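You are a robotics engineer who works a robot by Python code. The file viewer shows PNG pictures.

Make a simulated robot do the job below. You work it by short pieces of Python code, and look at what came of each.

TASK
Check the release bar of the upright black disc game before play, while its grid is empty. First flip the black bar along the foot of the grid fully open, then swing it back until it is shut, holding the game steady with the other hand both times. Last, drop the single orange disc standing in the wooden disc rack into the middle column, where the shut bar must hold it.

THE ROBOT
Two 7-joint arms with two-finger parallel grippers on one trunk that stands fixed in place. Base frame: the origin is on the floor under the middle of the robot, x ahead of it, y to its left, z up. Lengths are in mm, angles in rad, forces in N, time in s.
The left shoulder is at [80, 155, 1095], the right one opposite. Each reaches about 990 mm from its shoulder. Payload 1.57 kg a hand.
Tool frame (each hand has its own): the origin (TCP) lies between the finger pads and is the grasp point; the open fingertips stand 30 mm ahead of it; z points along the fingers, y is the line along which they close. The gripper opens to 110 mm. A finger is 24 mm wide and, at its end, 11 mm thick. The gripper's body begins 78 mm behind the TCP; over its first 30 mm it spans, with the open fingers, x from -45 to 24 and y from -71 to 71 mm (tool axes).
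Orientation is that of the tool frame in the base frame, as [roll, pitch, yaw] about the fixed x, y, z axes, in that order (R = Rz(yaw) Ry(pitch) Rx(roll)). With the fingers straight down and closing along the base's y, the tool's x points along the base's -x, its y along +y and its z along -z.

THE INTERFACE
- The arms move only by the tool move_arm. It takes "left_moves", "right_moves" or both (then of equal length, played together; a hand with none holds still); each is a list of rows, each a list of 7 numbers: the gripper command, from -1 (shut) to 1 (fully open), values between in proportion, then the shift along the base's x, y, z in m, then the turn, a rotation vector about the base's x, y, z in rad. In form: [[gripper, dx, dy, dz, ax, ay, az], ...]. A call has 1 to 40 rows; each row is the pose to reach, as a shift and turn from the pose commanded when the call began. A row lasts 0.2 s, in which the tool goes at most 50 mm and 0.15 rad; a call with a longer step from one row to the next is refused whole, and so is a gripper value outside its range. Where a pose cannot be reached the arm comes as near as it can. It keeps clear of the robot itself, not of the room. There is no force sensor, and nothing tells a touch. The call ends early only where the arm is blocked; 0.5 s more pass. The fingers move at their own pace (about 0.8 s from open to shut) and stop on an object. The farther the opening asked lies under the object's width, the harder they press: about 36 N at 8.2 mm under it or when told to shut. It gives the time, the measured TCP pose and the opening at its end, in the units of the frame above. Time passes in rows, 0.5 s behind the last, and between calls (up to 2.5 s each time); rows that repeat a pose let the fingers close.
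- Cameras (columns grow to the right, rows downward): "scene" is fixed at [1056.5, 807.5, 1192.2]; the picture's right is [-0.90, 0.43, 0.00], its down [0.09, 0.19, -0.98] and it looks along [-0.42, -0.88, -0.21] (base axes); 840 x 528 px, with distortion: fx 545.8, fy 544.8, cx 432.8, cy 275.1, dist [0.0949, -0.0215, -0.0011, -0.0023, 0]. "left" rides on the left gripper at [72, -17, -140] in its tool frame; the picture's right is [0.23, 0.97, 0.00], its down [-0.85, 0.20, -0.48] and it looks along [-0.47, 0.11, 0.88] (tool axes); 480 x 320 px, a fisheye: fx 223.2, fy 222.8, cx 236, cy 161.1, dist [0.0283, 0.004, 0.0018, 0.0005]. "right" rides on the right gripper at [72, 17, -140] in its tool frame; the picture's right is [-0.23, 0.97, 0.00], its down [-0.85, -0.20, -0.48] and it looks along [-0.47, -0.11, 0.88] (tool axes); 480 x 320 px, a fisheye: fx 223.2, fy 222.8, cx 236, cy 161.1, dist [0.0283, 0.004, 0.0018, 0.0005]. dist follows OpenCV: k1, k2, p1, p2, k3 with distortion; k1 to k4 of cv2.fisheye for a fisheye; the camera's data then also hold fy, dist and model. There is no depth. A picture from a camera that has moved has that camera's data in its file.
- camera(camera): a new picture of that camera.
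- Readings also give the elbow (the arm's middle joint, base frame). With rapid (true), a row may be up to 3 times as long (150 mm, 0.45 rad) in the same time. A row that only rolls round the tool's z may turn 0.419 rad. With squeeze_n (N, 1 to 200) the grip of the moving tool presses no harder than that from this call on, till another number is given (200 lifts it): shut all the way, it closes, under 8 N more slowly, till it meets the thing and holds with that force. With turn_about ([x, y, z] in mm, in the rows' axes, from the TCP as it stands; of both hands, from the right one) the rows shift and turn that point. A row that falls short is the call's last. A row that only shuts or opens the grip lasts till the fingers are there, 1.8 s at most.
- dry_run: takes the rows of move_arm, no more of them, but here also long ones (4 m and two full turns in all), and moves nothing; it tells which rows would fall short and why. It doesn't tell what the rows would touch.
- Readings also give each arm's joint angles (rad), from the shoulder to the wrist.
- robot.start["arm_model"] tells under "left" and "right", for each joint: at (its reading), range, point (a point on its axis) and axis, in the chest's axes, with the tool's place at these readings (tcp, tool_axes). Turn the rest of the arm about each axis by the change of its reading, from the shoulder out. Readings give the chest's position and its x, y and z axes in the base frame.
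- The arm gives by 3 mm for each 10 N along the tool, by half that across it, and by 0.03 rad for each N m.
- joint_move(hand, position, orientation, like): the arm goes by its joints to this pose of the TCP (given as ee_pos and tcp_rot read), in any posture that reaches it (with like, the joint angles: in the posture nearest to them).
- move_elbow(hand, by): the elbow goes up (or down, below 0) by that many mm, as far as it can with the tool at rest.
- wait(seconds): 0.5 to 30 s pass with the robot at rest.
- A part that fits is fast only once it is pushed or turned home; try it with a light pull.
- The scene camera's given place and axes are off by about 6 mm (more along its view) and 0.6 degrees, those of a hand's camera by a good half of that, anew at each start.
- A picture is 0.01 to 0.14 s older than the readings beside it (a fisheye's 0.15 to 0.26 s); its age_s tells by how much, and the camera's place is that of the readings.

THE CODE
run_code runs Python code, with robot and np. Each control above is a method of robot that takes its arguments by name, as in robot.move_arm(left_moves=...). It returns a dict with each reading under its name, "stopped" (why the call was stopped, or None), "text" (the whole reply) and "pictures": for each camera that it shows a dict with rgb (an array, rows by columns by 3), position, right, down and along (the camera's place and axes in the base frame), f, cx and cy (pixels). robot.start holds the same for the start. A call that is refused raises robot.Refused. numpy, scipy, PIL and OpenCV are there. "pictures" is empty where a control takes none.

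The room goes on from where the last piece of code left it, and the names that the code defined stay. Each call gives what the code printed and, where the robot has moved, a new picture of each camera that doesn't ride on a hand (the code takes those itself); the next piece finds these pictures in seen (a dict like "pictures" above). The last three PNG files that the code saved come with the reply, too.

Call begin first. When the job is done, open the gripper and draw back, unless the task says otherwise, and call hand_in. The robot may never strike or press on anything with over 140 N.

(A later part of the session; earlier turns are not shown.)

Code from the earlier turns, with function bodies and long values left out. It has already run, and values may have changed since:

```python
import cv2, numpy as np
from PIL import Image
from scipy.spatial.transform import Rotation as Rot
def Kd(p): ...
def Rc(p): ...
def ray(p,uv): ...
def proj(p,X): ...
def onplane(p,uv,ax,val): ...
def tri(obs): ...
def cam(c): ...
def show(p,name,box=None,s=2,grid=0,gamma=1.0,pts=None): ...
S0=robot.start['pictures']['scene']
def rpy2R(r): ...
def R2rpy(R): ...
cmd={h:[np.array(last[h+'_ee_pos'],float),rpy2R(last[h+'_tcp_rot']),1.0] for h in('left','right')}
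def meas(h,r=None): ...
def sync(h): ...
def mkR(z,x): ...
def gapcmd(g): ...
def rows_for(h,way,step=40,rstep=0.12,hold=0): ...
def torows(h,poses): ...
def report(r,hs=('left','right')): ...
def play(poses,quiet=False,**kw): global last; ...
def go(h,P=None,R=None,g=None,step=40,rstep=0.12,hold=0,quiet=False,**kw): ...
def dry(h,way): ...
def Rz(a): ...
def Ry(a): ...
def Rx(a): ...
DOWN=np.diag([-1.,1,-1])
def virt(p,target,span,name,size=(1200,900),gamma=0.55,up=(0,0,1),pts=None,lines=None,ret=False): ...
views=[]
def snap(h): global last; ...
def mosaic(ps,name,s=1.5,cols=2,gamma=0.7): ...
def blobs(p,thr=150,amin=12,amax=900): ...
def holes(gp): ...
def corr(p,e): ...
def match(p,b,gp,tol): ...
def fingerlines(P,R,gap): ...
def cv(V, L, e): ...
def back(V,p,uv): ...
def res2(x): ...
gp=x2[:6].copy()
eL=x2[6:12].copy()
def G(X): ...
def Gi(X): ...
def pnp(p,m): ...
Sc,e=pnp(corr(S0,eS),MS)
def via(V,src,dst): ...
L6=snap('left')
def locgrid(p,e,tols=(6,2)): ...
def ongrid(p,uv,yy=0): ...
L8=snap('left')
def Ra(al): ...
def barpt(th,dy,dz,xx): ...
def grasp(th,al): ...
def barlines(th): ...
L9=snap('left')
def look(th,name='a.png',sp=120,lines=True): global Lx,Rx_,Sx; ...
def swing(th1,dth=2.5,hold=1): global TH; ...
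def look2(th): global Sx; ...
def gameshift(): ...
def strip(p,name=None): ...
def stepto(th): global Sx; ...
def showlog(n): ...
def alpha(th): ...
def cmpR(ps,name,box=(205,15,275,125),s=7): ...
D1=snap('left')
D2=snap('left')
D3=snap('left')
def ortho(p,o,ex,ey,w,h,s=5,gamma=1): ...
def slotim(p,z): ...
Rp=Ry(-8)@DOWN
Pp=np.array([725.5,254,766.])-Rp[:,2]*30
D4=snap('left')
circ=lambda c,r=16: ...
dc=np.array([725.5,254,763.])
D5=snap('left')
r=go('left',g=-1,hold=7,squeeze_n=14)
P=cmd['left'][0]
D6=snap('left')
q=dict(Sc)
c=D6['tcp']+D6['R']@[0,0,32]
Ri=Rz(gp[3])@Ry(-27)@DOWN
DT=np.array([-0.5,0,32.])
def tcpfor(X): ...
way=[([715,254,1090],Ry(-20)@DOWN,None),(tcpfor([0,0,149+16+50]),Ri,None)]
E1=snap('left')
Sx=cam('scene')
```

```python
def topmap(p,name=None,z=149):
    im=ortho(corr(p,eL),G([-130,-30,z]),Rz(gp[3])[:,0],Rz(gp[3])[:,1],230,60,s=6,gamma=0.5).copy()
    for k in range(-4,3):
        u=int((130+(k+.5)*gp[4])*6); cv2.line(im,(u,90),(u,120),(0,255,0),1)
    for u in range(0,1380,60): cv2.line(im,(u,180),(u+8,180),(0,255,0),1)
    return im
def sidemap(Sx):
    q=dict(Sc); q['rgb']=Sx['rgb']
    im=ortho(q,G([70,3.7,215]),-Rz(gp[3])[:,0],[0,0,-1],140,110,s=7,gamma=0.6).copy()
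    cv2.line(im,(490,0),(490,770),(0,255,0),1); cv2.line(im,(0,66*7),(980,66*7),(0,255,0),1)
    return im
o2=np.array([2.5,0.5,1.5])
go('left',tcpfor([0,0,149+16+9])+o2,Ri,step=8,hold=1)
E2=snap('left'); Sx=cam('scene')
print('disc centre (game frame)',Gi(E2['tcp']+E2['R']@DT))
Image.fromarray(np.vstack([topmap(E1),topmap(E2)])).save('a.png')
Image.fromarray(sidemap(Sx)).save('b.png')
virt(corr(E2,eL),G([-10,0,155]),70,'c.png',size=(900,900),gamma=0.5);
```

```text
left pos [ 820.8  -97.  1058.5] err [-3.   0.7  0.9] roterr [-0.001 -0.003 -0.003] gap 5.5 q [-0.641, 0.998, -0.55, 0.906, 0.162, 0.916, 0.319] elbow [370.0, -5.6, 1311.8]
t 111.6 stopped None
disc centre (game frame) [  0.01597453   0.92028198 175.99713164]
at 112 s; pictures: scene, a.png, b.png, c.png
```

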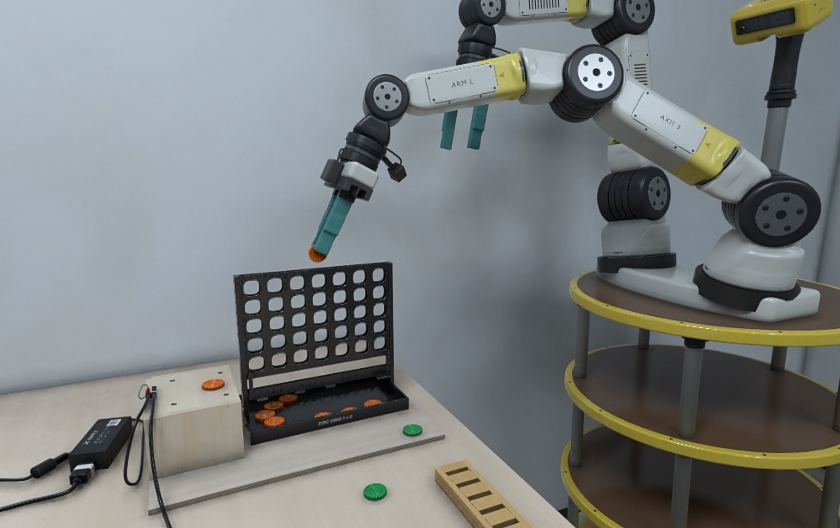

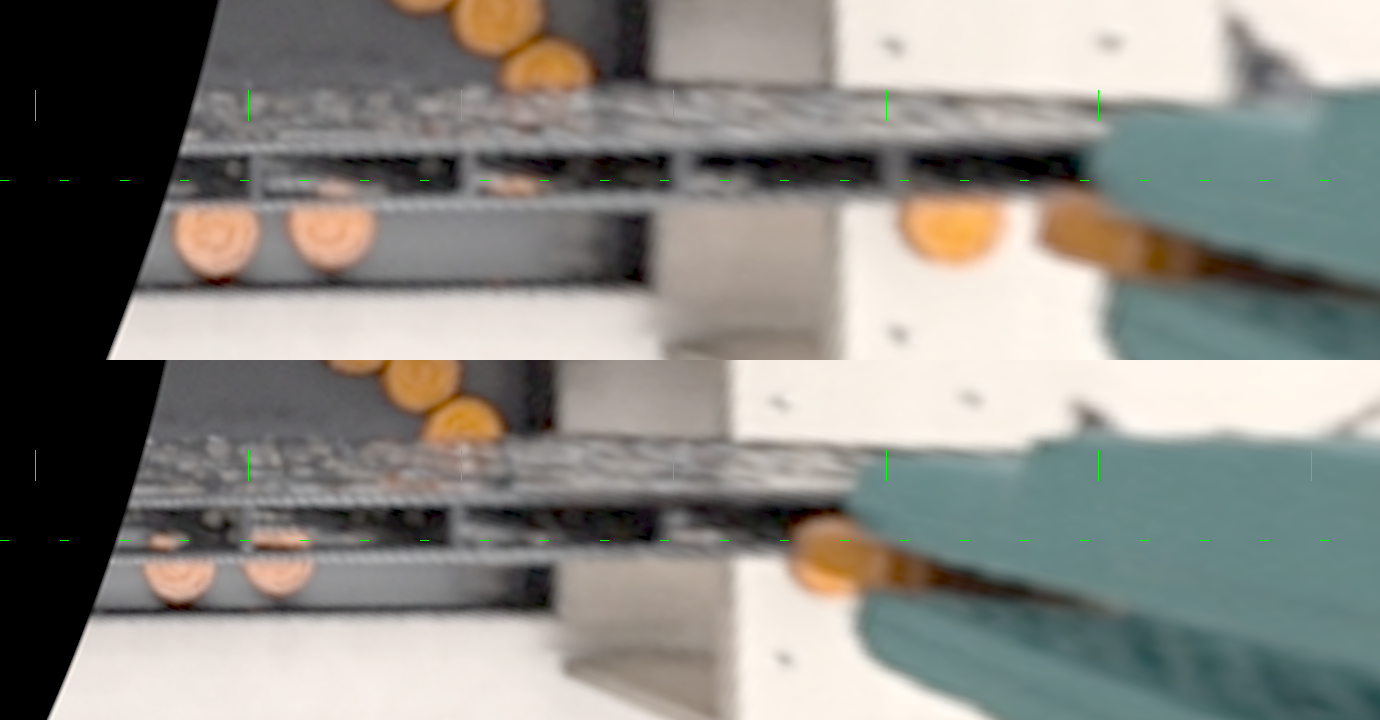

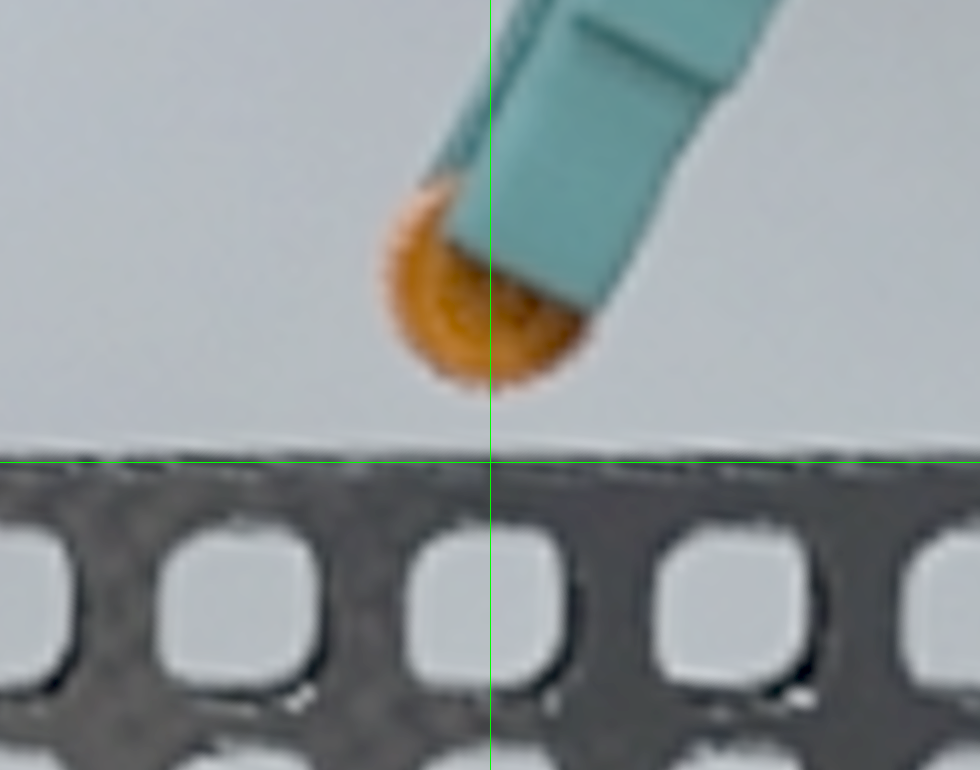

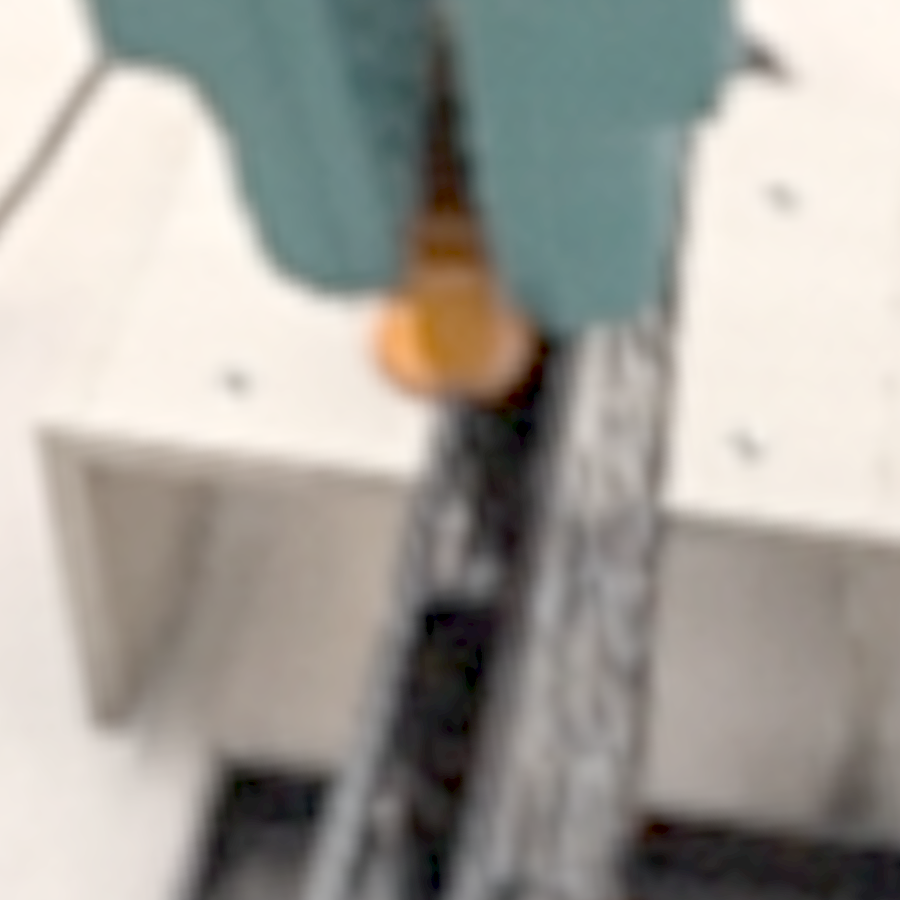

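```python
def discoff(p):
    q=corr(p,eL); out=[]
    for ang in (-5,-15,-25):
        a=np.radians(ang); c=DT+15.7*np.array([np.cos(a),0,np.sin(a)])
        ys=np.linspace(-9,9,73); X=(c+np.outer(ys,[0,1,0]))@p['R'].T+p['tcp']
        m=proj(q,X).astype(np.float32)
        col=cv2.remap(p['rgb'],m[None,:,0],m[None,:,1],cv2.INTER_CUBIC)[0].astype(float)
        w=col[:,0]-col[:,2]; w=w>0.5*w.max()
        out.append((round(ys[w].mean(),2),round(w.sum()*.25,1)))
    return out
print(discoff(E1),discoff(D6))
def slotprof(p,xs,z=149):
    q=corr(p,eL); out=[]
    for x0 in xs:
        im=ortho(q,G([x0-8,-15,z]),Rz(gp[3])[:,0],Rz(gp[3])[:,1],16,30,s=4).mean(2).mean(1); out.append(im)
    return np.array(out)
import matplotlib; matplotlib.use('Agg')
import matplotlib.pyplot as plt
f,ax=plt.subplots(2,1,figsize=(11,9)); ys=np.arange(120)/4-15
for a,p in zip(ax,(E1,E2)):
    for x0,pr in zip((-71,-35,-8),slotprof(p,(-71,-35,-8))): a.plot(ys,pr,label=str(x0))
    a.legend();a.grid();a.set_xticks(range(-15,16))
f.savefig('a.png')
```

```text
[(np.float64(2.88), np.float64(12.5)), (np.float64(2.62), np.float64(13.0)), (np.float64(-0.75), np.float64(7.2))] [(np.float64(0.0), np.float64(18.2)), (np.float64(0.0), np.float64(18.2)), (np.float64(-1.25), np.float64(6.8))]
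Traceback (most recent call last):
  File "code37", line 18, in <module>
    import matplotlib; matplotlib.use('Agg')
    ^^^^^^^^^^^^^^^^^
ModuleNotFoundError: No module named 'matplotlib'
at 112 s; pictures: none, as the robot has not moved
```

```python
def discmap(p):
    q=corr(p,eL); R=p['R']
    return ortho(q,p['tcp']+R@np.array([15.,-15,12]),R[:,1],R[:,2],30,35,s=14,gamma=0.8).copy()
ims=[discmap(p) for p in (D6,E1,E2)]
for im in ims: cv2.line(im,(210,0),(210,490),(0,255,0),1)
Image.fromarray(np.hstack(ims)).save('a.png')
ys=np.arange(120)/4-15
print(ys[20:100:2])
for p in (E1,E2):
    for x0,pr in zip((-71,-35,-8),slotprof(p,(-71,-35,-8))): print(x0,pr[20:100:2].astype(int))
```

```text
[-10.   -9.5  -9.   -8.5  -8.   -7.5  -7.   -6.5  -6.   -5.5  -5.   -4.5  -4.   -3.5  -3.   -2.5  -2.   -1.5  -1.   -0.5   0.    0.5   1.    1.5   2.    2.5
   3.    3.5   4.    4.5   5.    5.5   6.    6.5   7.    7.5   8.    8.5   9.    9.5]
-71 [ 59  55  54  62  77  85  85  87  90  84  67  42  20   7   5   8  11  14  19  27  39  53  65  71  67  64  68  83 101 112 114 114 116 119 121 123 123 123 121
 118]
-35 [75 71 67 67 73 81 89 94 90 72 49 28 11  3  2  3  4  5  8 14 21 27 32 38 48 62 78 89 89 78 63 52 48 49 50 50 50 50 48 47]
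-8 [ 88  85  88  97 105 104  97  85  69  52  35  20  10   6   5   8  12  19  28  37  46  52  56  56  57  64  75  85  94 103 109 112 113 113 113 112 112 111 111
 111]
-71 [ 52  61  76  86  86  89 101  99  66  30   9   6   8   9   9  11  17  26  36  47  48  37  30  41  67  93 109 107  92  86  86  87  87  86  84  83  81  79  78
  76]
-35 [86 91 91 82 66 52 43 34 21  9  3  2  3  3  4  5  7 12 18 22 23 27 38 58 76 86 86 82 78 72 69 68 68 67 66 65 64 64 63 61]
-8 [ 95 101  99  84  63  43  29  19  11   6   4   5   7   8   9  10  17  29  40  45  44  43  47  57  71  88 111 135 152 160 161 159 158 158 157 157 156 156 155
 155]
at 112 s; pictures: a.png
```

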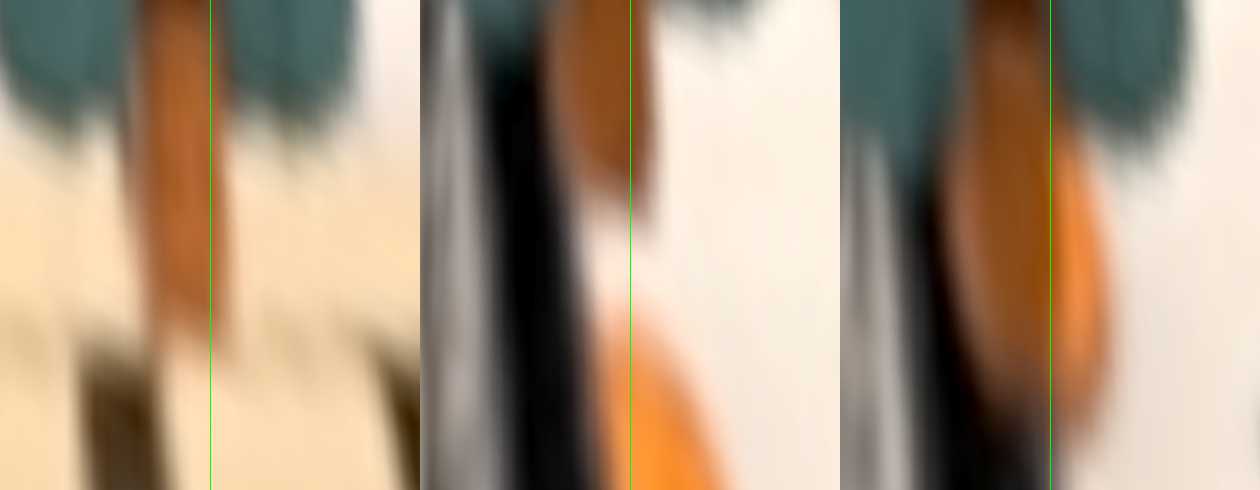

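```python
allv=views+[L6,L8,L9,D1,D2,D3,D4,D5,D6,E1,E2]
Mc=Rot.from_matrix([Rc(p)@p['R'] for p in allv]).mean().as_matrix()
tc=np.mean([(p['position']-p['tcp'])@p['R'] for p in allv],0); print(Mc.round(3),tc)
def fix(p):
    q=dict(p); q['R']=Rc(p).T@Mc; q['tcp']=np.array(p['position'])-q['R']@tc; return q
for p in (D6,E1,E2): print(fix(p)['tcp']-p['tcp'])
ims=[discmap(fix(p)) for p in (D6,E1,E2)]
for im in ims: cv2.line(im,(210,0),(210,490),(0,255,0),1)
Image.fromarray(np.hstack(ims)).save('a.png')
for p in (E1,E2):
    q=fix(p); print(Gi(q['tcp']+q['R']@(DT+[0,-1.9,0])), Rot.from_matrix(Rz(-gp[3])@q['R']@(Ry(-27)@DOWN).T).as_rotvec(degrees=True))
```

```text
[[ 0.227  0.974 -0.   ]
 [-0.855  0.2   -0.478]
 [-0.466  0.109  0.878]] [  71.33193024  -16.93447242 -139.90119712]
[-0.53933744 -0.66078672 -0.82398623]
[1.35775862 0.89361419 1.6561285 ]
[-0.28288705 -1.34626572 -1.24643657]
[ -1.73706893  -1.94840426 214.16195324] [-0.00249679 -0.19168762 -0.15793094]
[ -0.32142711  -2.24655643 174.74085854] [-0.08157261 -0.1109424  -0.1173768 ]
at 112 s; pictures: a.png
```

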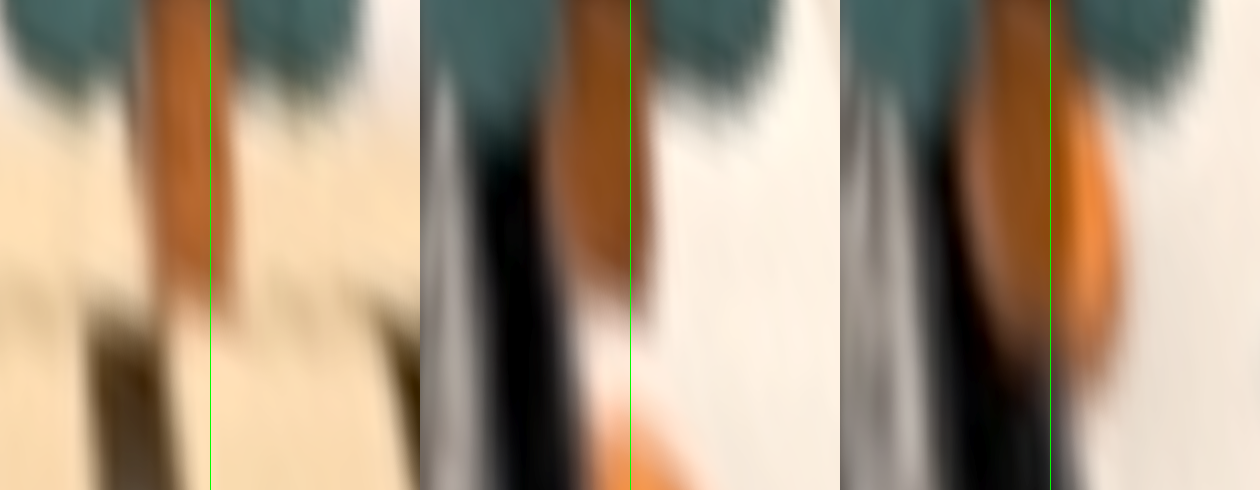

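```python
def align(p):
    q=fix(p); d=Gi(q['tcp']+q['R']@(DT+[0,-1.4,0])); print('disc',d.round(2))
    print(ys[20:84:2])
    for x0,pr in zip((-71,-35,-20),slotprof(p,(-71,-35,-20))): print(x0,pr[20:84:2].astype(int))
    im=ortho(corr(p,eL),G([-90,-15,149]),Rz(gp[3])[:,0],Rz(gp[3])[:,1],120,30,s=11,gamma=0.5).copy()
    Y=int((d[1]+15)*11); cv2.line(im,(0,Y),(1320,Y),(0,255,0),1); return im
Ri2=Rz(gp[3]-0.8)@Ry(-27)@DOWN
P=cmd['left'][0]+Ri@DT+[0,-1.4,-7]-Ri2@DT
go('left',P,Ri2,step=3,hold=2)
E3=snap('left'); Sx=cam('scene')
Image.fromarray(np.vstack([align(E2),align(E3)])).save('a.png')
Image.fromarray(sidemap(Sx)).save('b.png')
virt(corr(E3,eL),G([-10,0,152]),60,'c.png',size=(800,800),gamma=0.5);
```

```text
left pos [ 820.8  -98.6 1049.5] err [-3.   0.3 -1.1] roterr [ 0.002  0.003 -0.005] gap 5.5 q [-0.637, 1.004, -0.541, 0.911, 0.162, 0.906, 0.304] elbow [370.5, -4.2, 1307.3]
t 113.2 stopped None
disc [ -0.32  -1.75 174.74]
[-10.   -9.5  -9.   -8.5  -8.   -7.5  -7.   -6.5  -6.   -5.5  -5.   -4.5  -4.   -3.5  -3.   -2.5  -2.   -1.5  -1.   -0.5   0.    0.5   1.    1.5   2.    2.5
   3.    3.5   4.    4.5   5.    5.5]
-71 [ 52  61  76  86  86  89 101  99  66  30   9   6   8   9   9  11  17  26  36  47  48  37  30  41  67  93 109 107  92  86  86  87]
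-35 [86 91 91 82 66 52 43 34 21  9  3  2  3  3  4  5  7 12 18 22 23 27 38 58 76 86 86 82 78 72 69 68]
-20 [ 79  92  95  82  59  39  27  19  13   8   8  11  15  18  18  17  20  28  35  36  35  36  44  56  65  74  85  98 108 112 112 110]
disc [  0.63  -2.33 168.76]
[-10.   -9.5  -9.   -8.5  -8.   -7.5  -7.   -6.5  -6.   -5.5  -5.   -4.5  -4.   -3.5  -3.   -2.5  -2.   -1.5  -1.   -0.5   0.    0.5   1.    1.5   2.    2.5
   3.    3.5   4.    4.5   5.    5.5]
-71 [ 60  51  44  49  63  74  75  79  91  87  58  29  12  10  12  12  11  12  19  29  39  49  53  49  41  45  63  87 106 105  90  82]
-35 [73 73 75 81 85 80 65 51 43 35 23 11  4  3  3  3  2  4  8 14 20 26 27 29 36 52 67 75 78 79 78 75]
-20 [ 62  61  75  93  98  84  62  42  29  22  15  10   8   7   7   7   7   8  12  17  21  23  22  25  34  45  53  59  70  85  98 104]
at 114 s; pictures: scene, a.png, b.png, c.png
```

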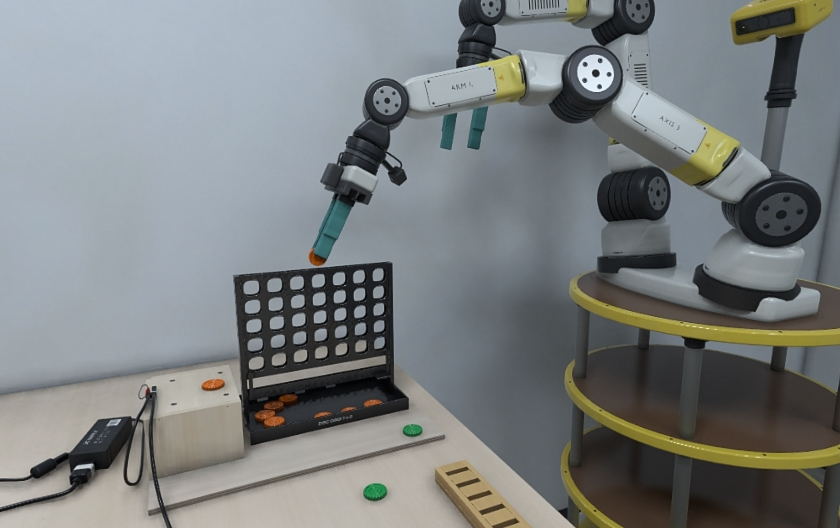

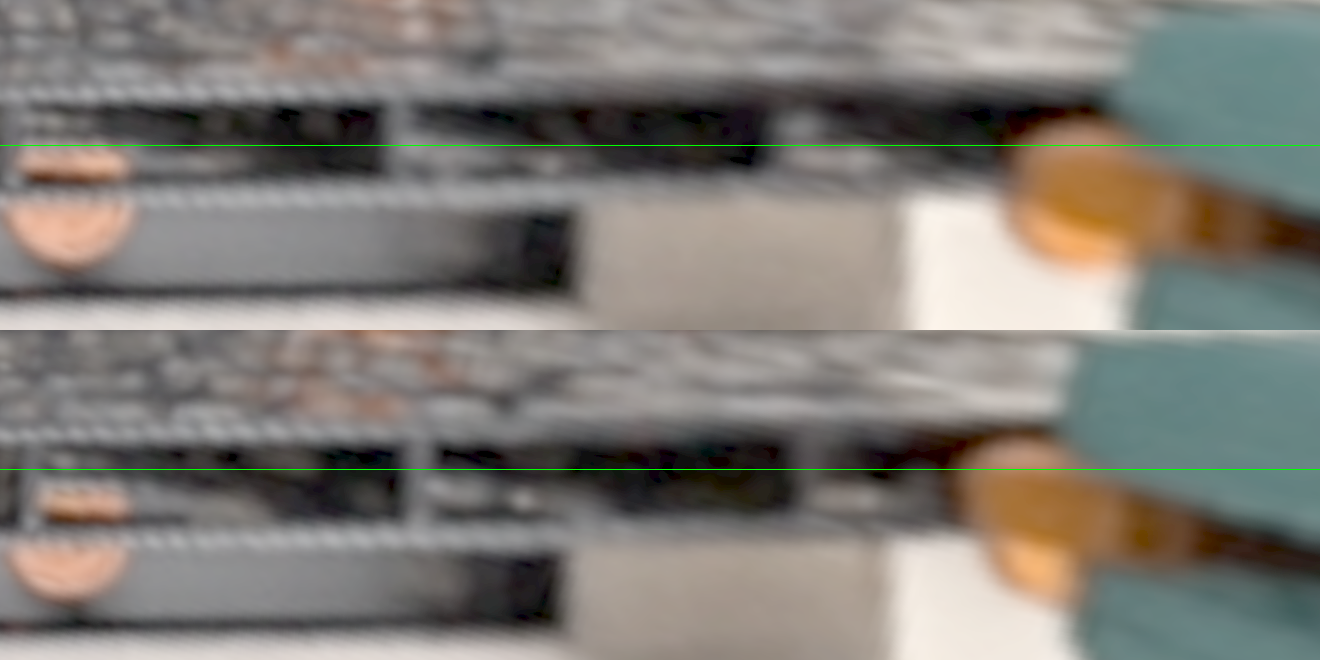

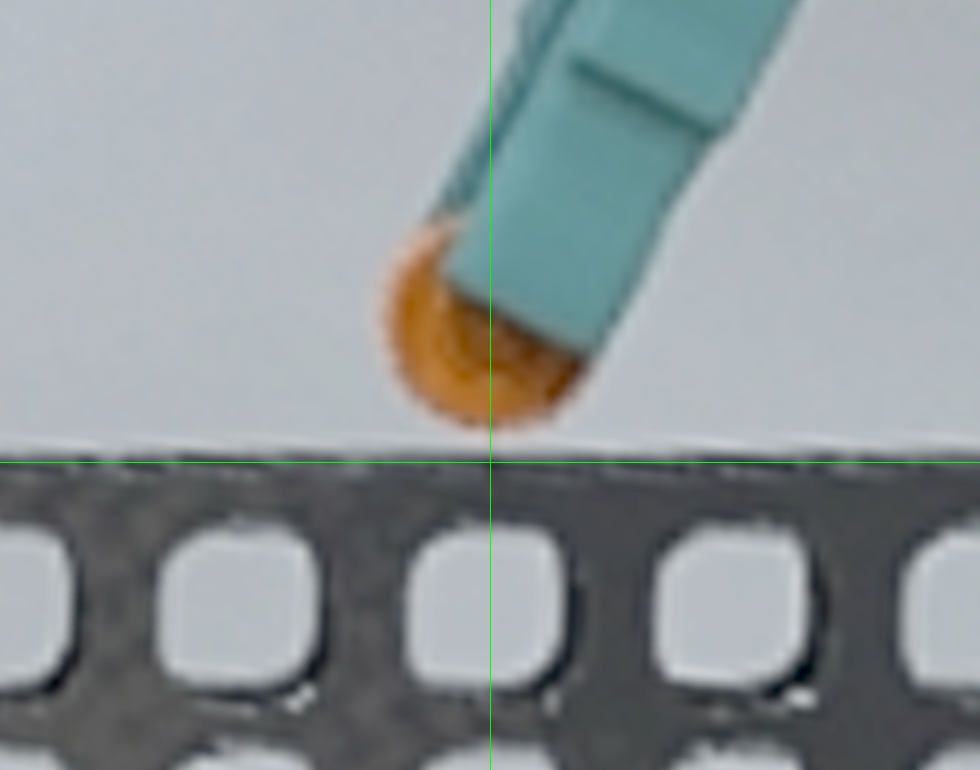

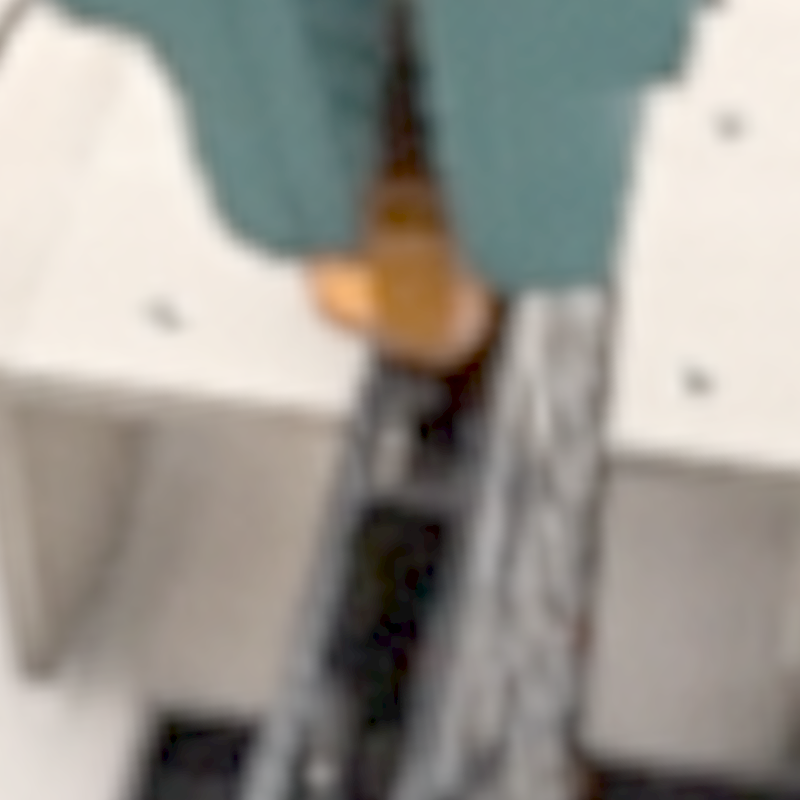

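```python
P=cmd['left'][0]+[1.2,0,0]
go('left',P,hold=1,quiet=True)
go('left',P+[0,0,-8],step=1.5,hold=1)
E4=snap('left'); Sx=cam('scene'); gameshift()
Image.fromarray(align(E4)).save('a.png')
Image.fromarray(sidemap(Sx)).save('b.png')
virt(corr(E4,eL),G([-10,0,152]),60,'c.png',size=(800,800),gamma=0.5);
```

```text
left pos [ 822.6  -99.4 1042.5] err [-2.4 -0.5 -0.1] roterr [ 0.004  0.003 -0.002] gap 5.5 q [-0.646, 1.023, -0.572, 0.909, 0.202, 0.899, 0.29] elbow [374.3, -9.5, 1299.8]
t 115.6 stopped None
game shift px all [-0.05 -0.32] near [-0.07 -0.26] far [-0.04 -0.37] top [-0.02 -0.28] bot [-0.09 -0.35] 35
disc [  1.28  -2.68 160.49]
[-10.   -9.5  -9.   -8.5  -8.   -7.5  -7.   -6.5  -6.   -5.5  -5.   -4.5  -4.   -3.5  -3.   -2.5  -2.   -1.5  -1.   -0.5   0.    0.5   1.    1.5   2.    2.5
   3.    3.5   4.    4.5   5.    5.5]
-71 [ 54  48  44  52  71  83  80  78  84  84  65  36  14   9  10   9   8  10  16  26  38  48  49  40  28  31  54  80  99 101  90  77]
-35 [80 78 77 81 85 81 65 47 37 30 22 11  4  2  2  2  2  3  5  9 16 22 26 28 34 46 58 66 72 79 87 93]
-20 [ 64  54  63  83  95  87  65  41  26  21  16  10   5   4   6   8   9   9  12  19  26  30  28  23  20  22  28  41  62  87 109 118]
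at 116 s; pictures: scene, a.png, b.png, c.png
```

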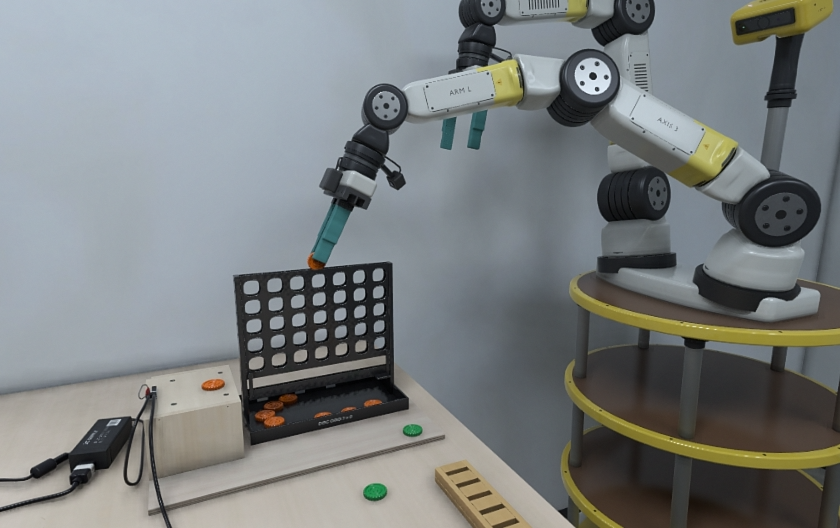

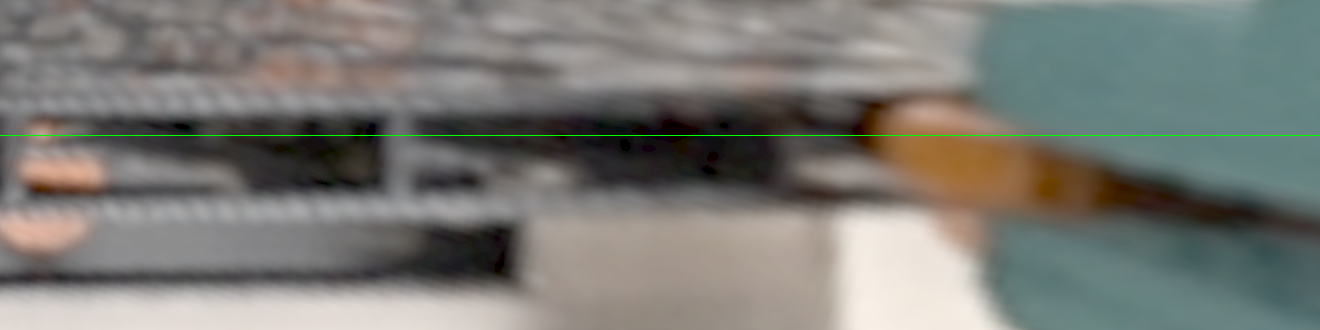

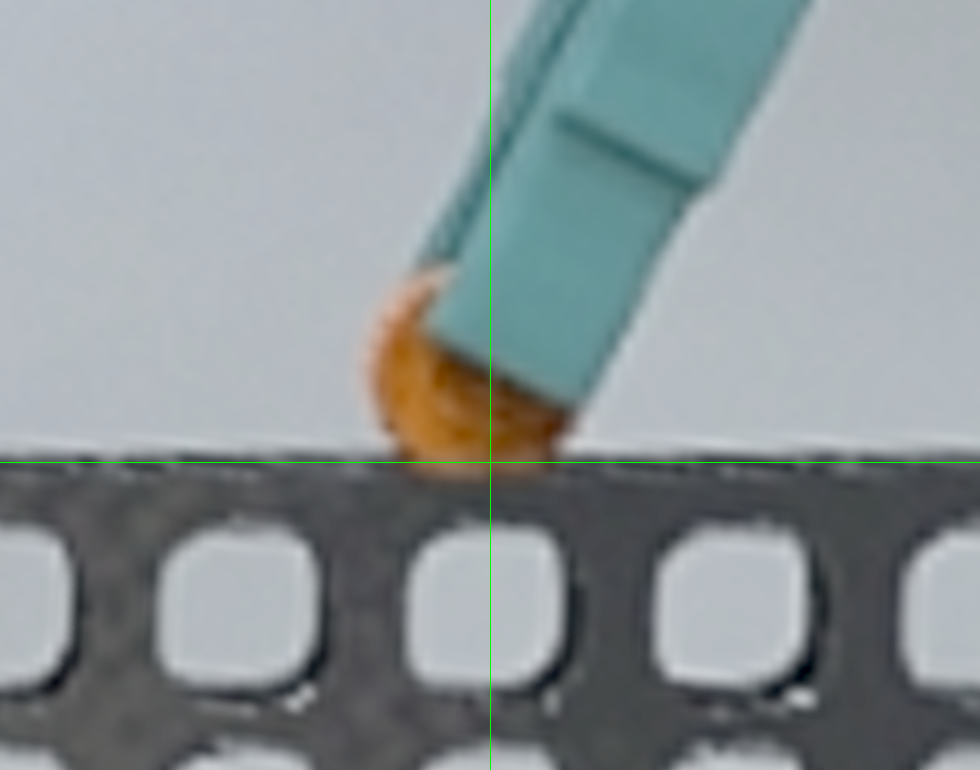

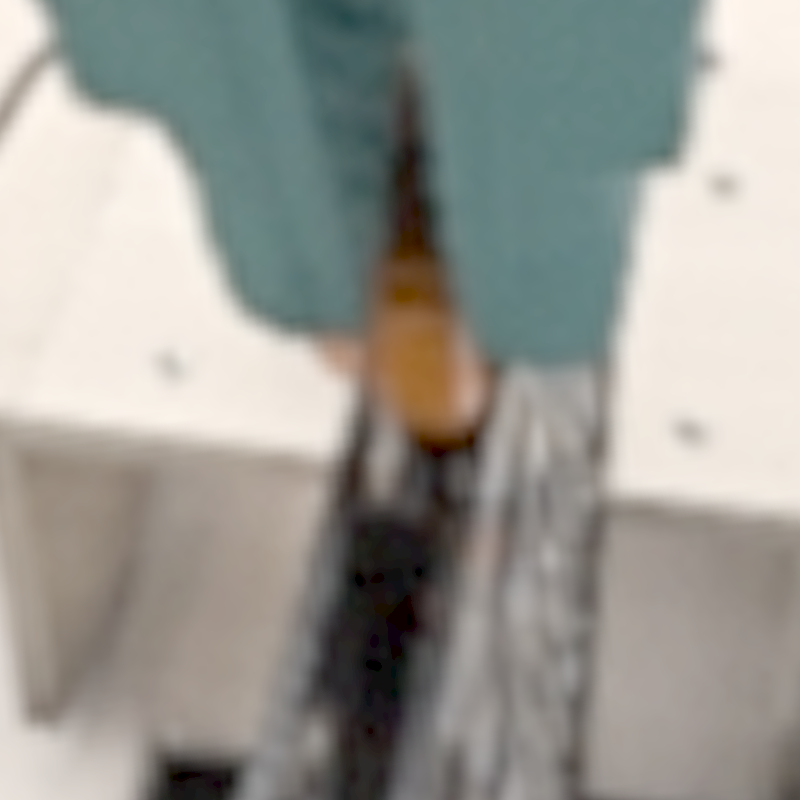

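```python
P=cmd['left'][0]+[-0.7,0.3,-5.3]
go('left',P,step=1.3,hold=1)
E5=snap('left'); Sx=cam('scene'); gameshift()
Image.fromarray(sidemap(Sx)).save('b.png')
virt(corr(E5,eL),G([-10,0,152]),60,'c.png',size=(800,800),gamma=0.5);
```

```text
left pos [ 822.2  -98.6 1036.3] err [-2.1 -0.  -1. ] roterr [ 0.002  0.003 -0.005] gap 5.5 q [-0.644, 1.025, -0.571, 0.922, 0.202, 0.883, 0.286] elbow [372.6, -10.3, 1299.7]
t 117.8 stopped None
game shift px all [-0.05 -0.32] near [-0.07 -0.26] far [-0.04 -0.37] top [-0.02 -0.29] bot [-0.09 -0.34] 35
at 118 s; pictures: scene, b.png, c.png
```

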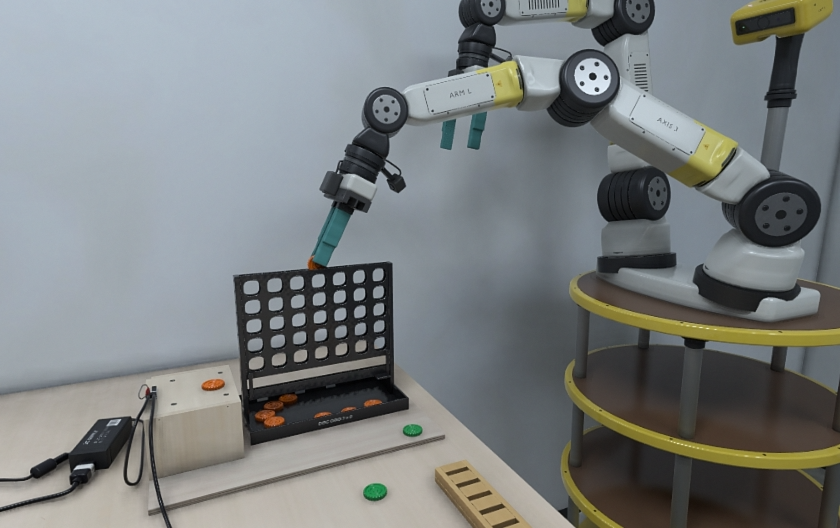

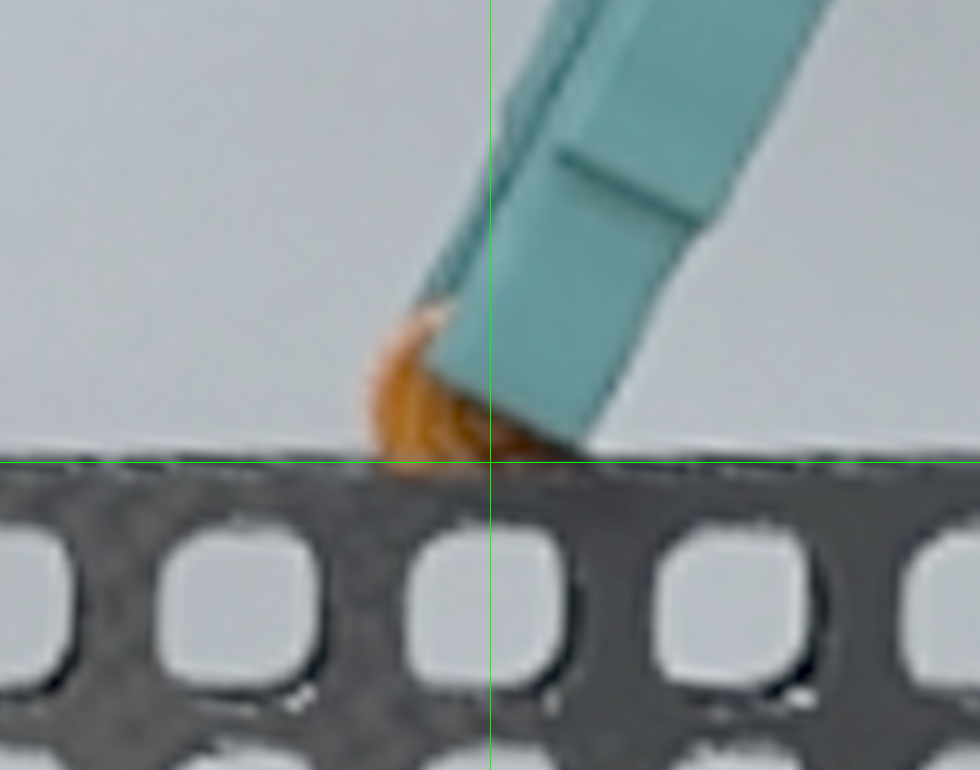

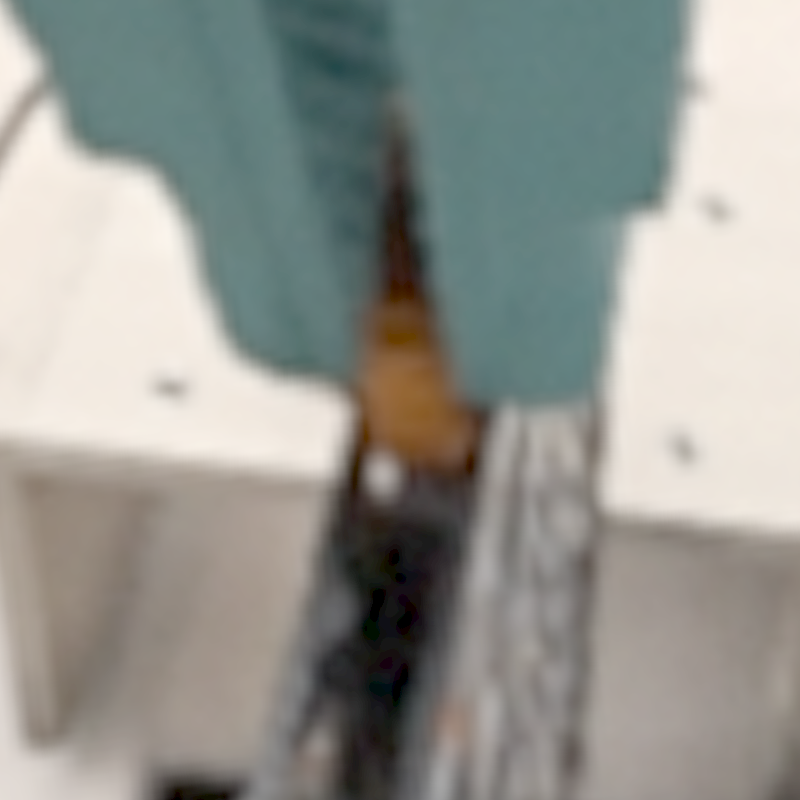

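```python
go('left',g=gapcmd(14),hold=5)
E6=snap('left'); Sx=cam('scene'); gameshift()
show(Sx,'b.png',box=(220,220,430,455),s=5,gamma=0.7)
```

```text
left pos [ 823.8  -98.  1038. ] err [-0.5  0.6  0.7] roterr [ 0.004  0.003 -0.004] gap 13.1 q [-0.644, 1.025, -0.571, 0.922, 0.202, 0.887, 0.286] elbow [372.6, -10.3, 1299.7]
t 120.0 stopped None
game shift px all [-0.04 -0.31] near [-0.05 -0.25] far [-0.03 -0.37] top [-0.01 -0.28] bot [-0.08 -0.34] 35
at 121 s; pictures: scene, b.png
```

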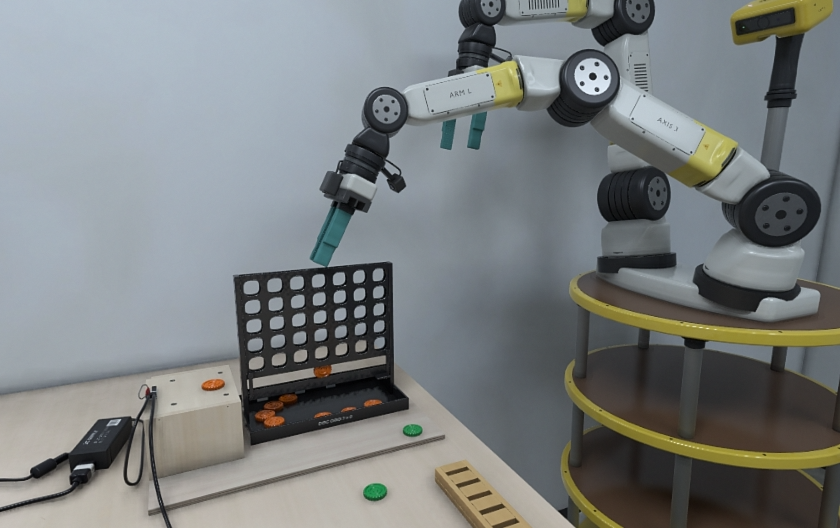

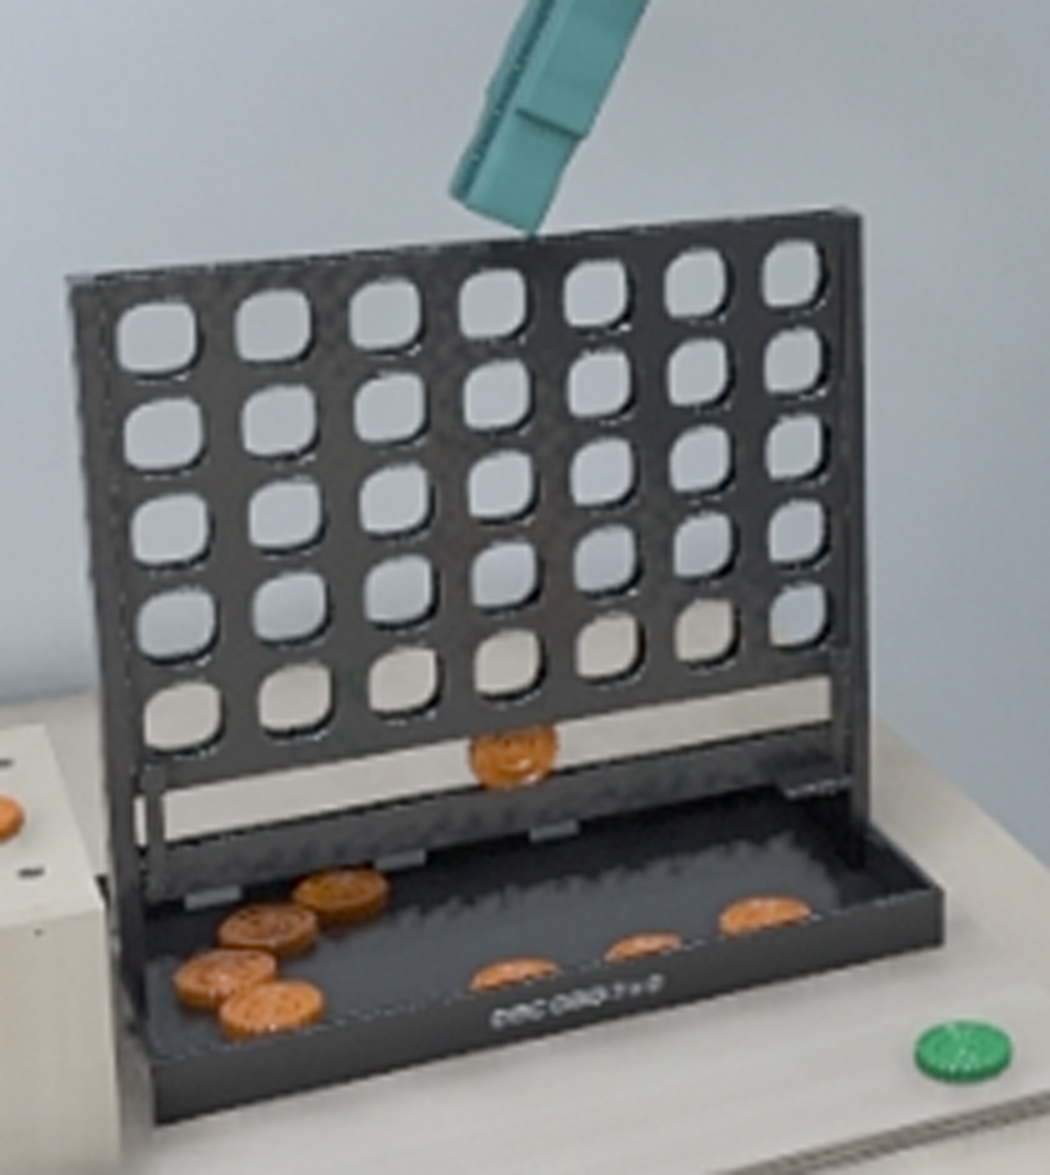

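```python
P=cmd['left'][0]
go('left',P+[-25,0,60],step=15,quiet=True)
go('left',[640,150,1170],Ry(-20)@DOWN,1,step=30,squeeze_n=200)
last=robot.wait(seconds=3)
Sx=cam('scene'); gameshift()
Image.fromarray(np.vstack([strip(S0),strip(Sx)])).save('b.png')
d=np.abs(Sx['rgb'].astype(int)-S0['rgb'].astype(int)).max(2)
Image.fromarray(np.clip(d*3,0,255).astype(np.uint8)[240:,:600]).resize((1200,576)).save('a.png')
```

```text
left pos [ 638.2  147.6 1168.5] err [-1.8 -2.4 -1.5] roterr [ 0.004 -0.003 -0.006] gap 109.7 q [-0.656, 0.297, -0.684, 1.646, 0.031, 0.909, -0.021] elbow [208.1, 149.9, 1467.9]
t 125.2 stopped None
game shift px all [-0.04 -0.31] near [-0.05 -0.24] far [-0.03 -0.37] top [-0.01 -0.28] bot [-0.08 -0.33] 35
at 128 s; pictures: scene, b.png, a.png
```

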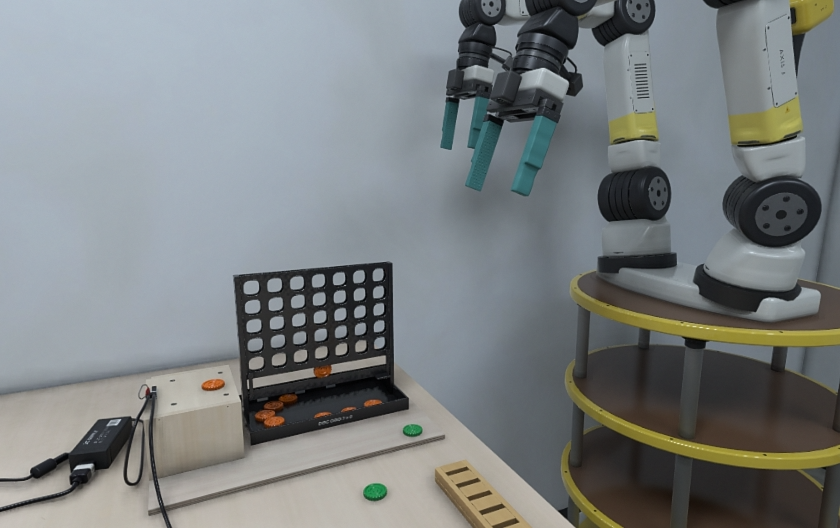

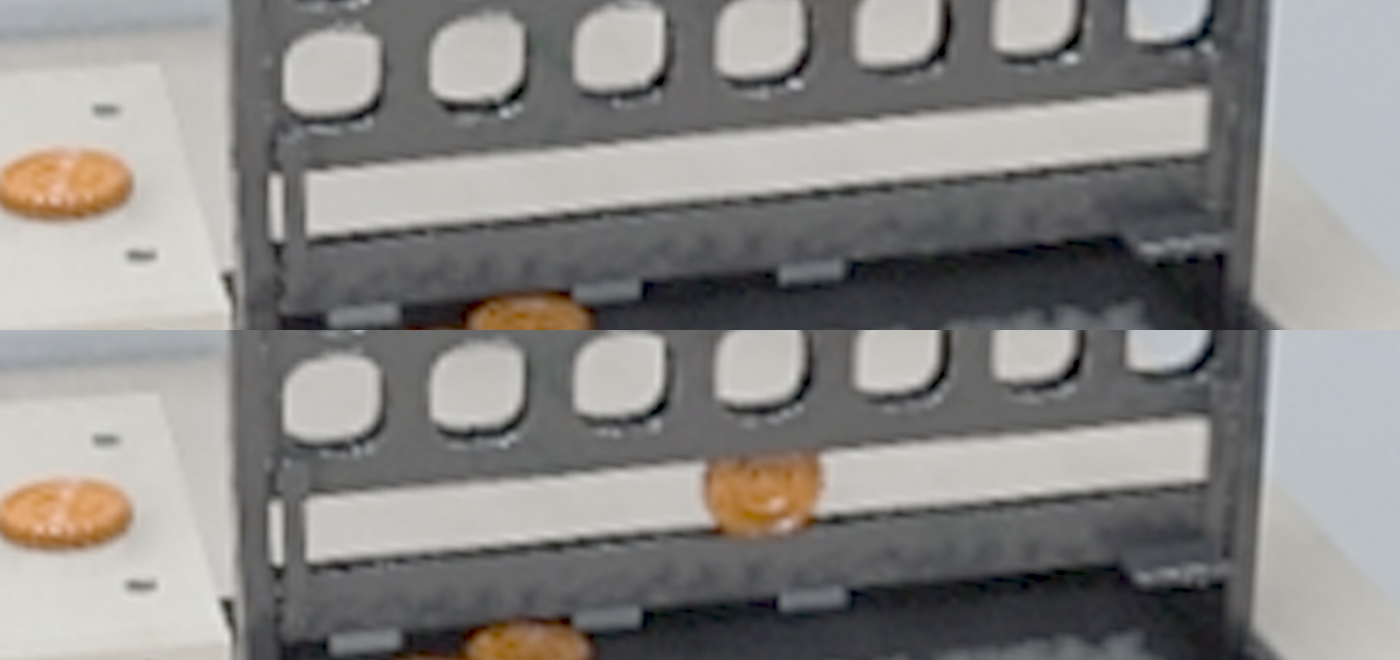

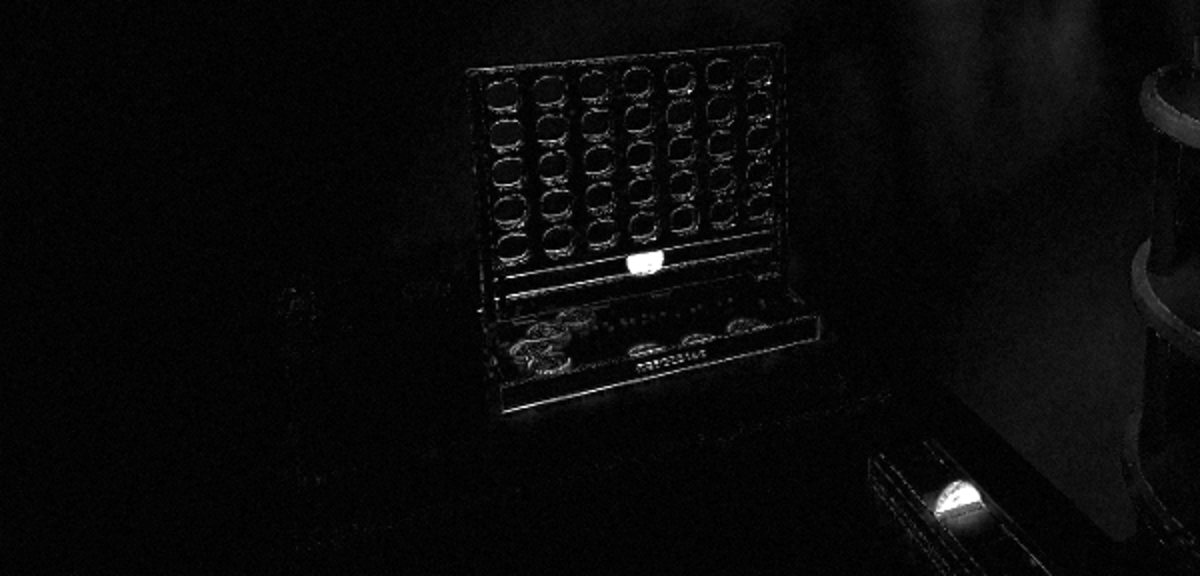

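Request:
hand_in()

```text
Handed in.
```

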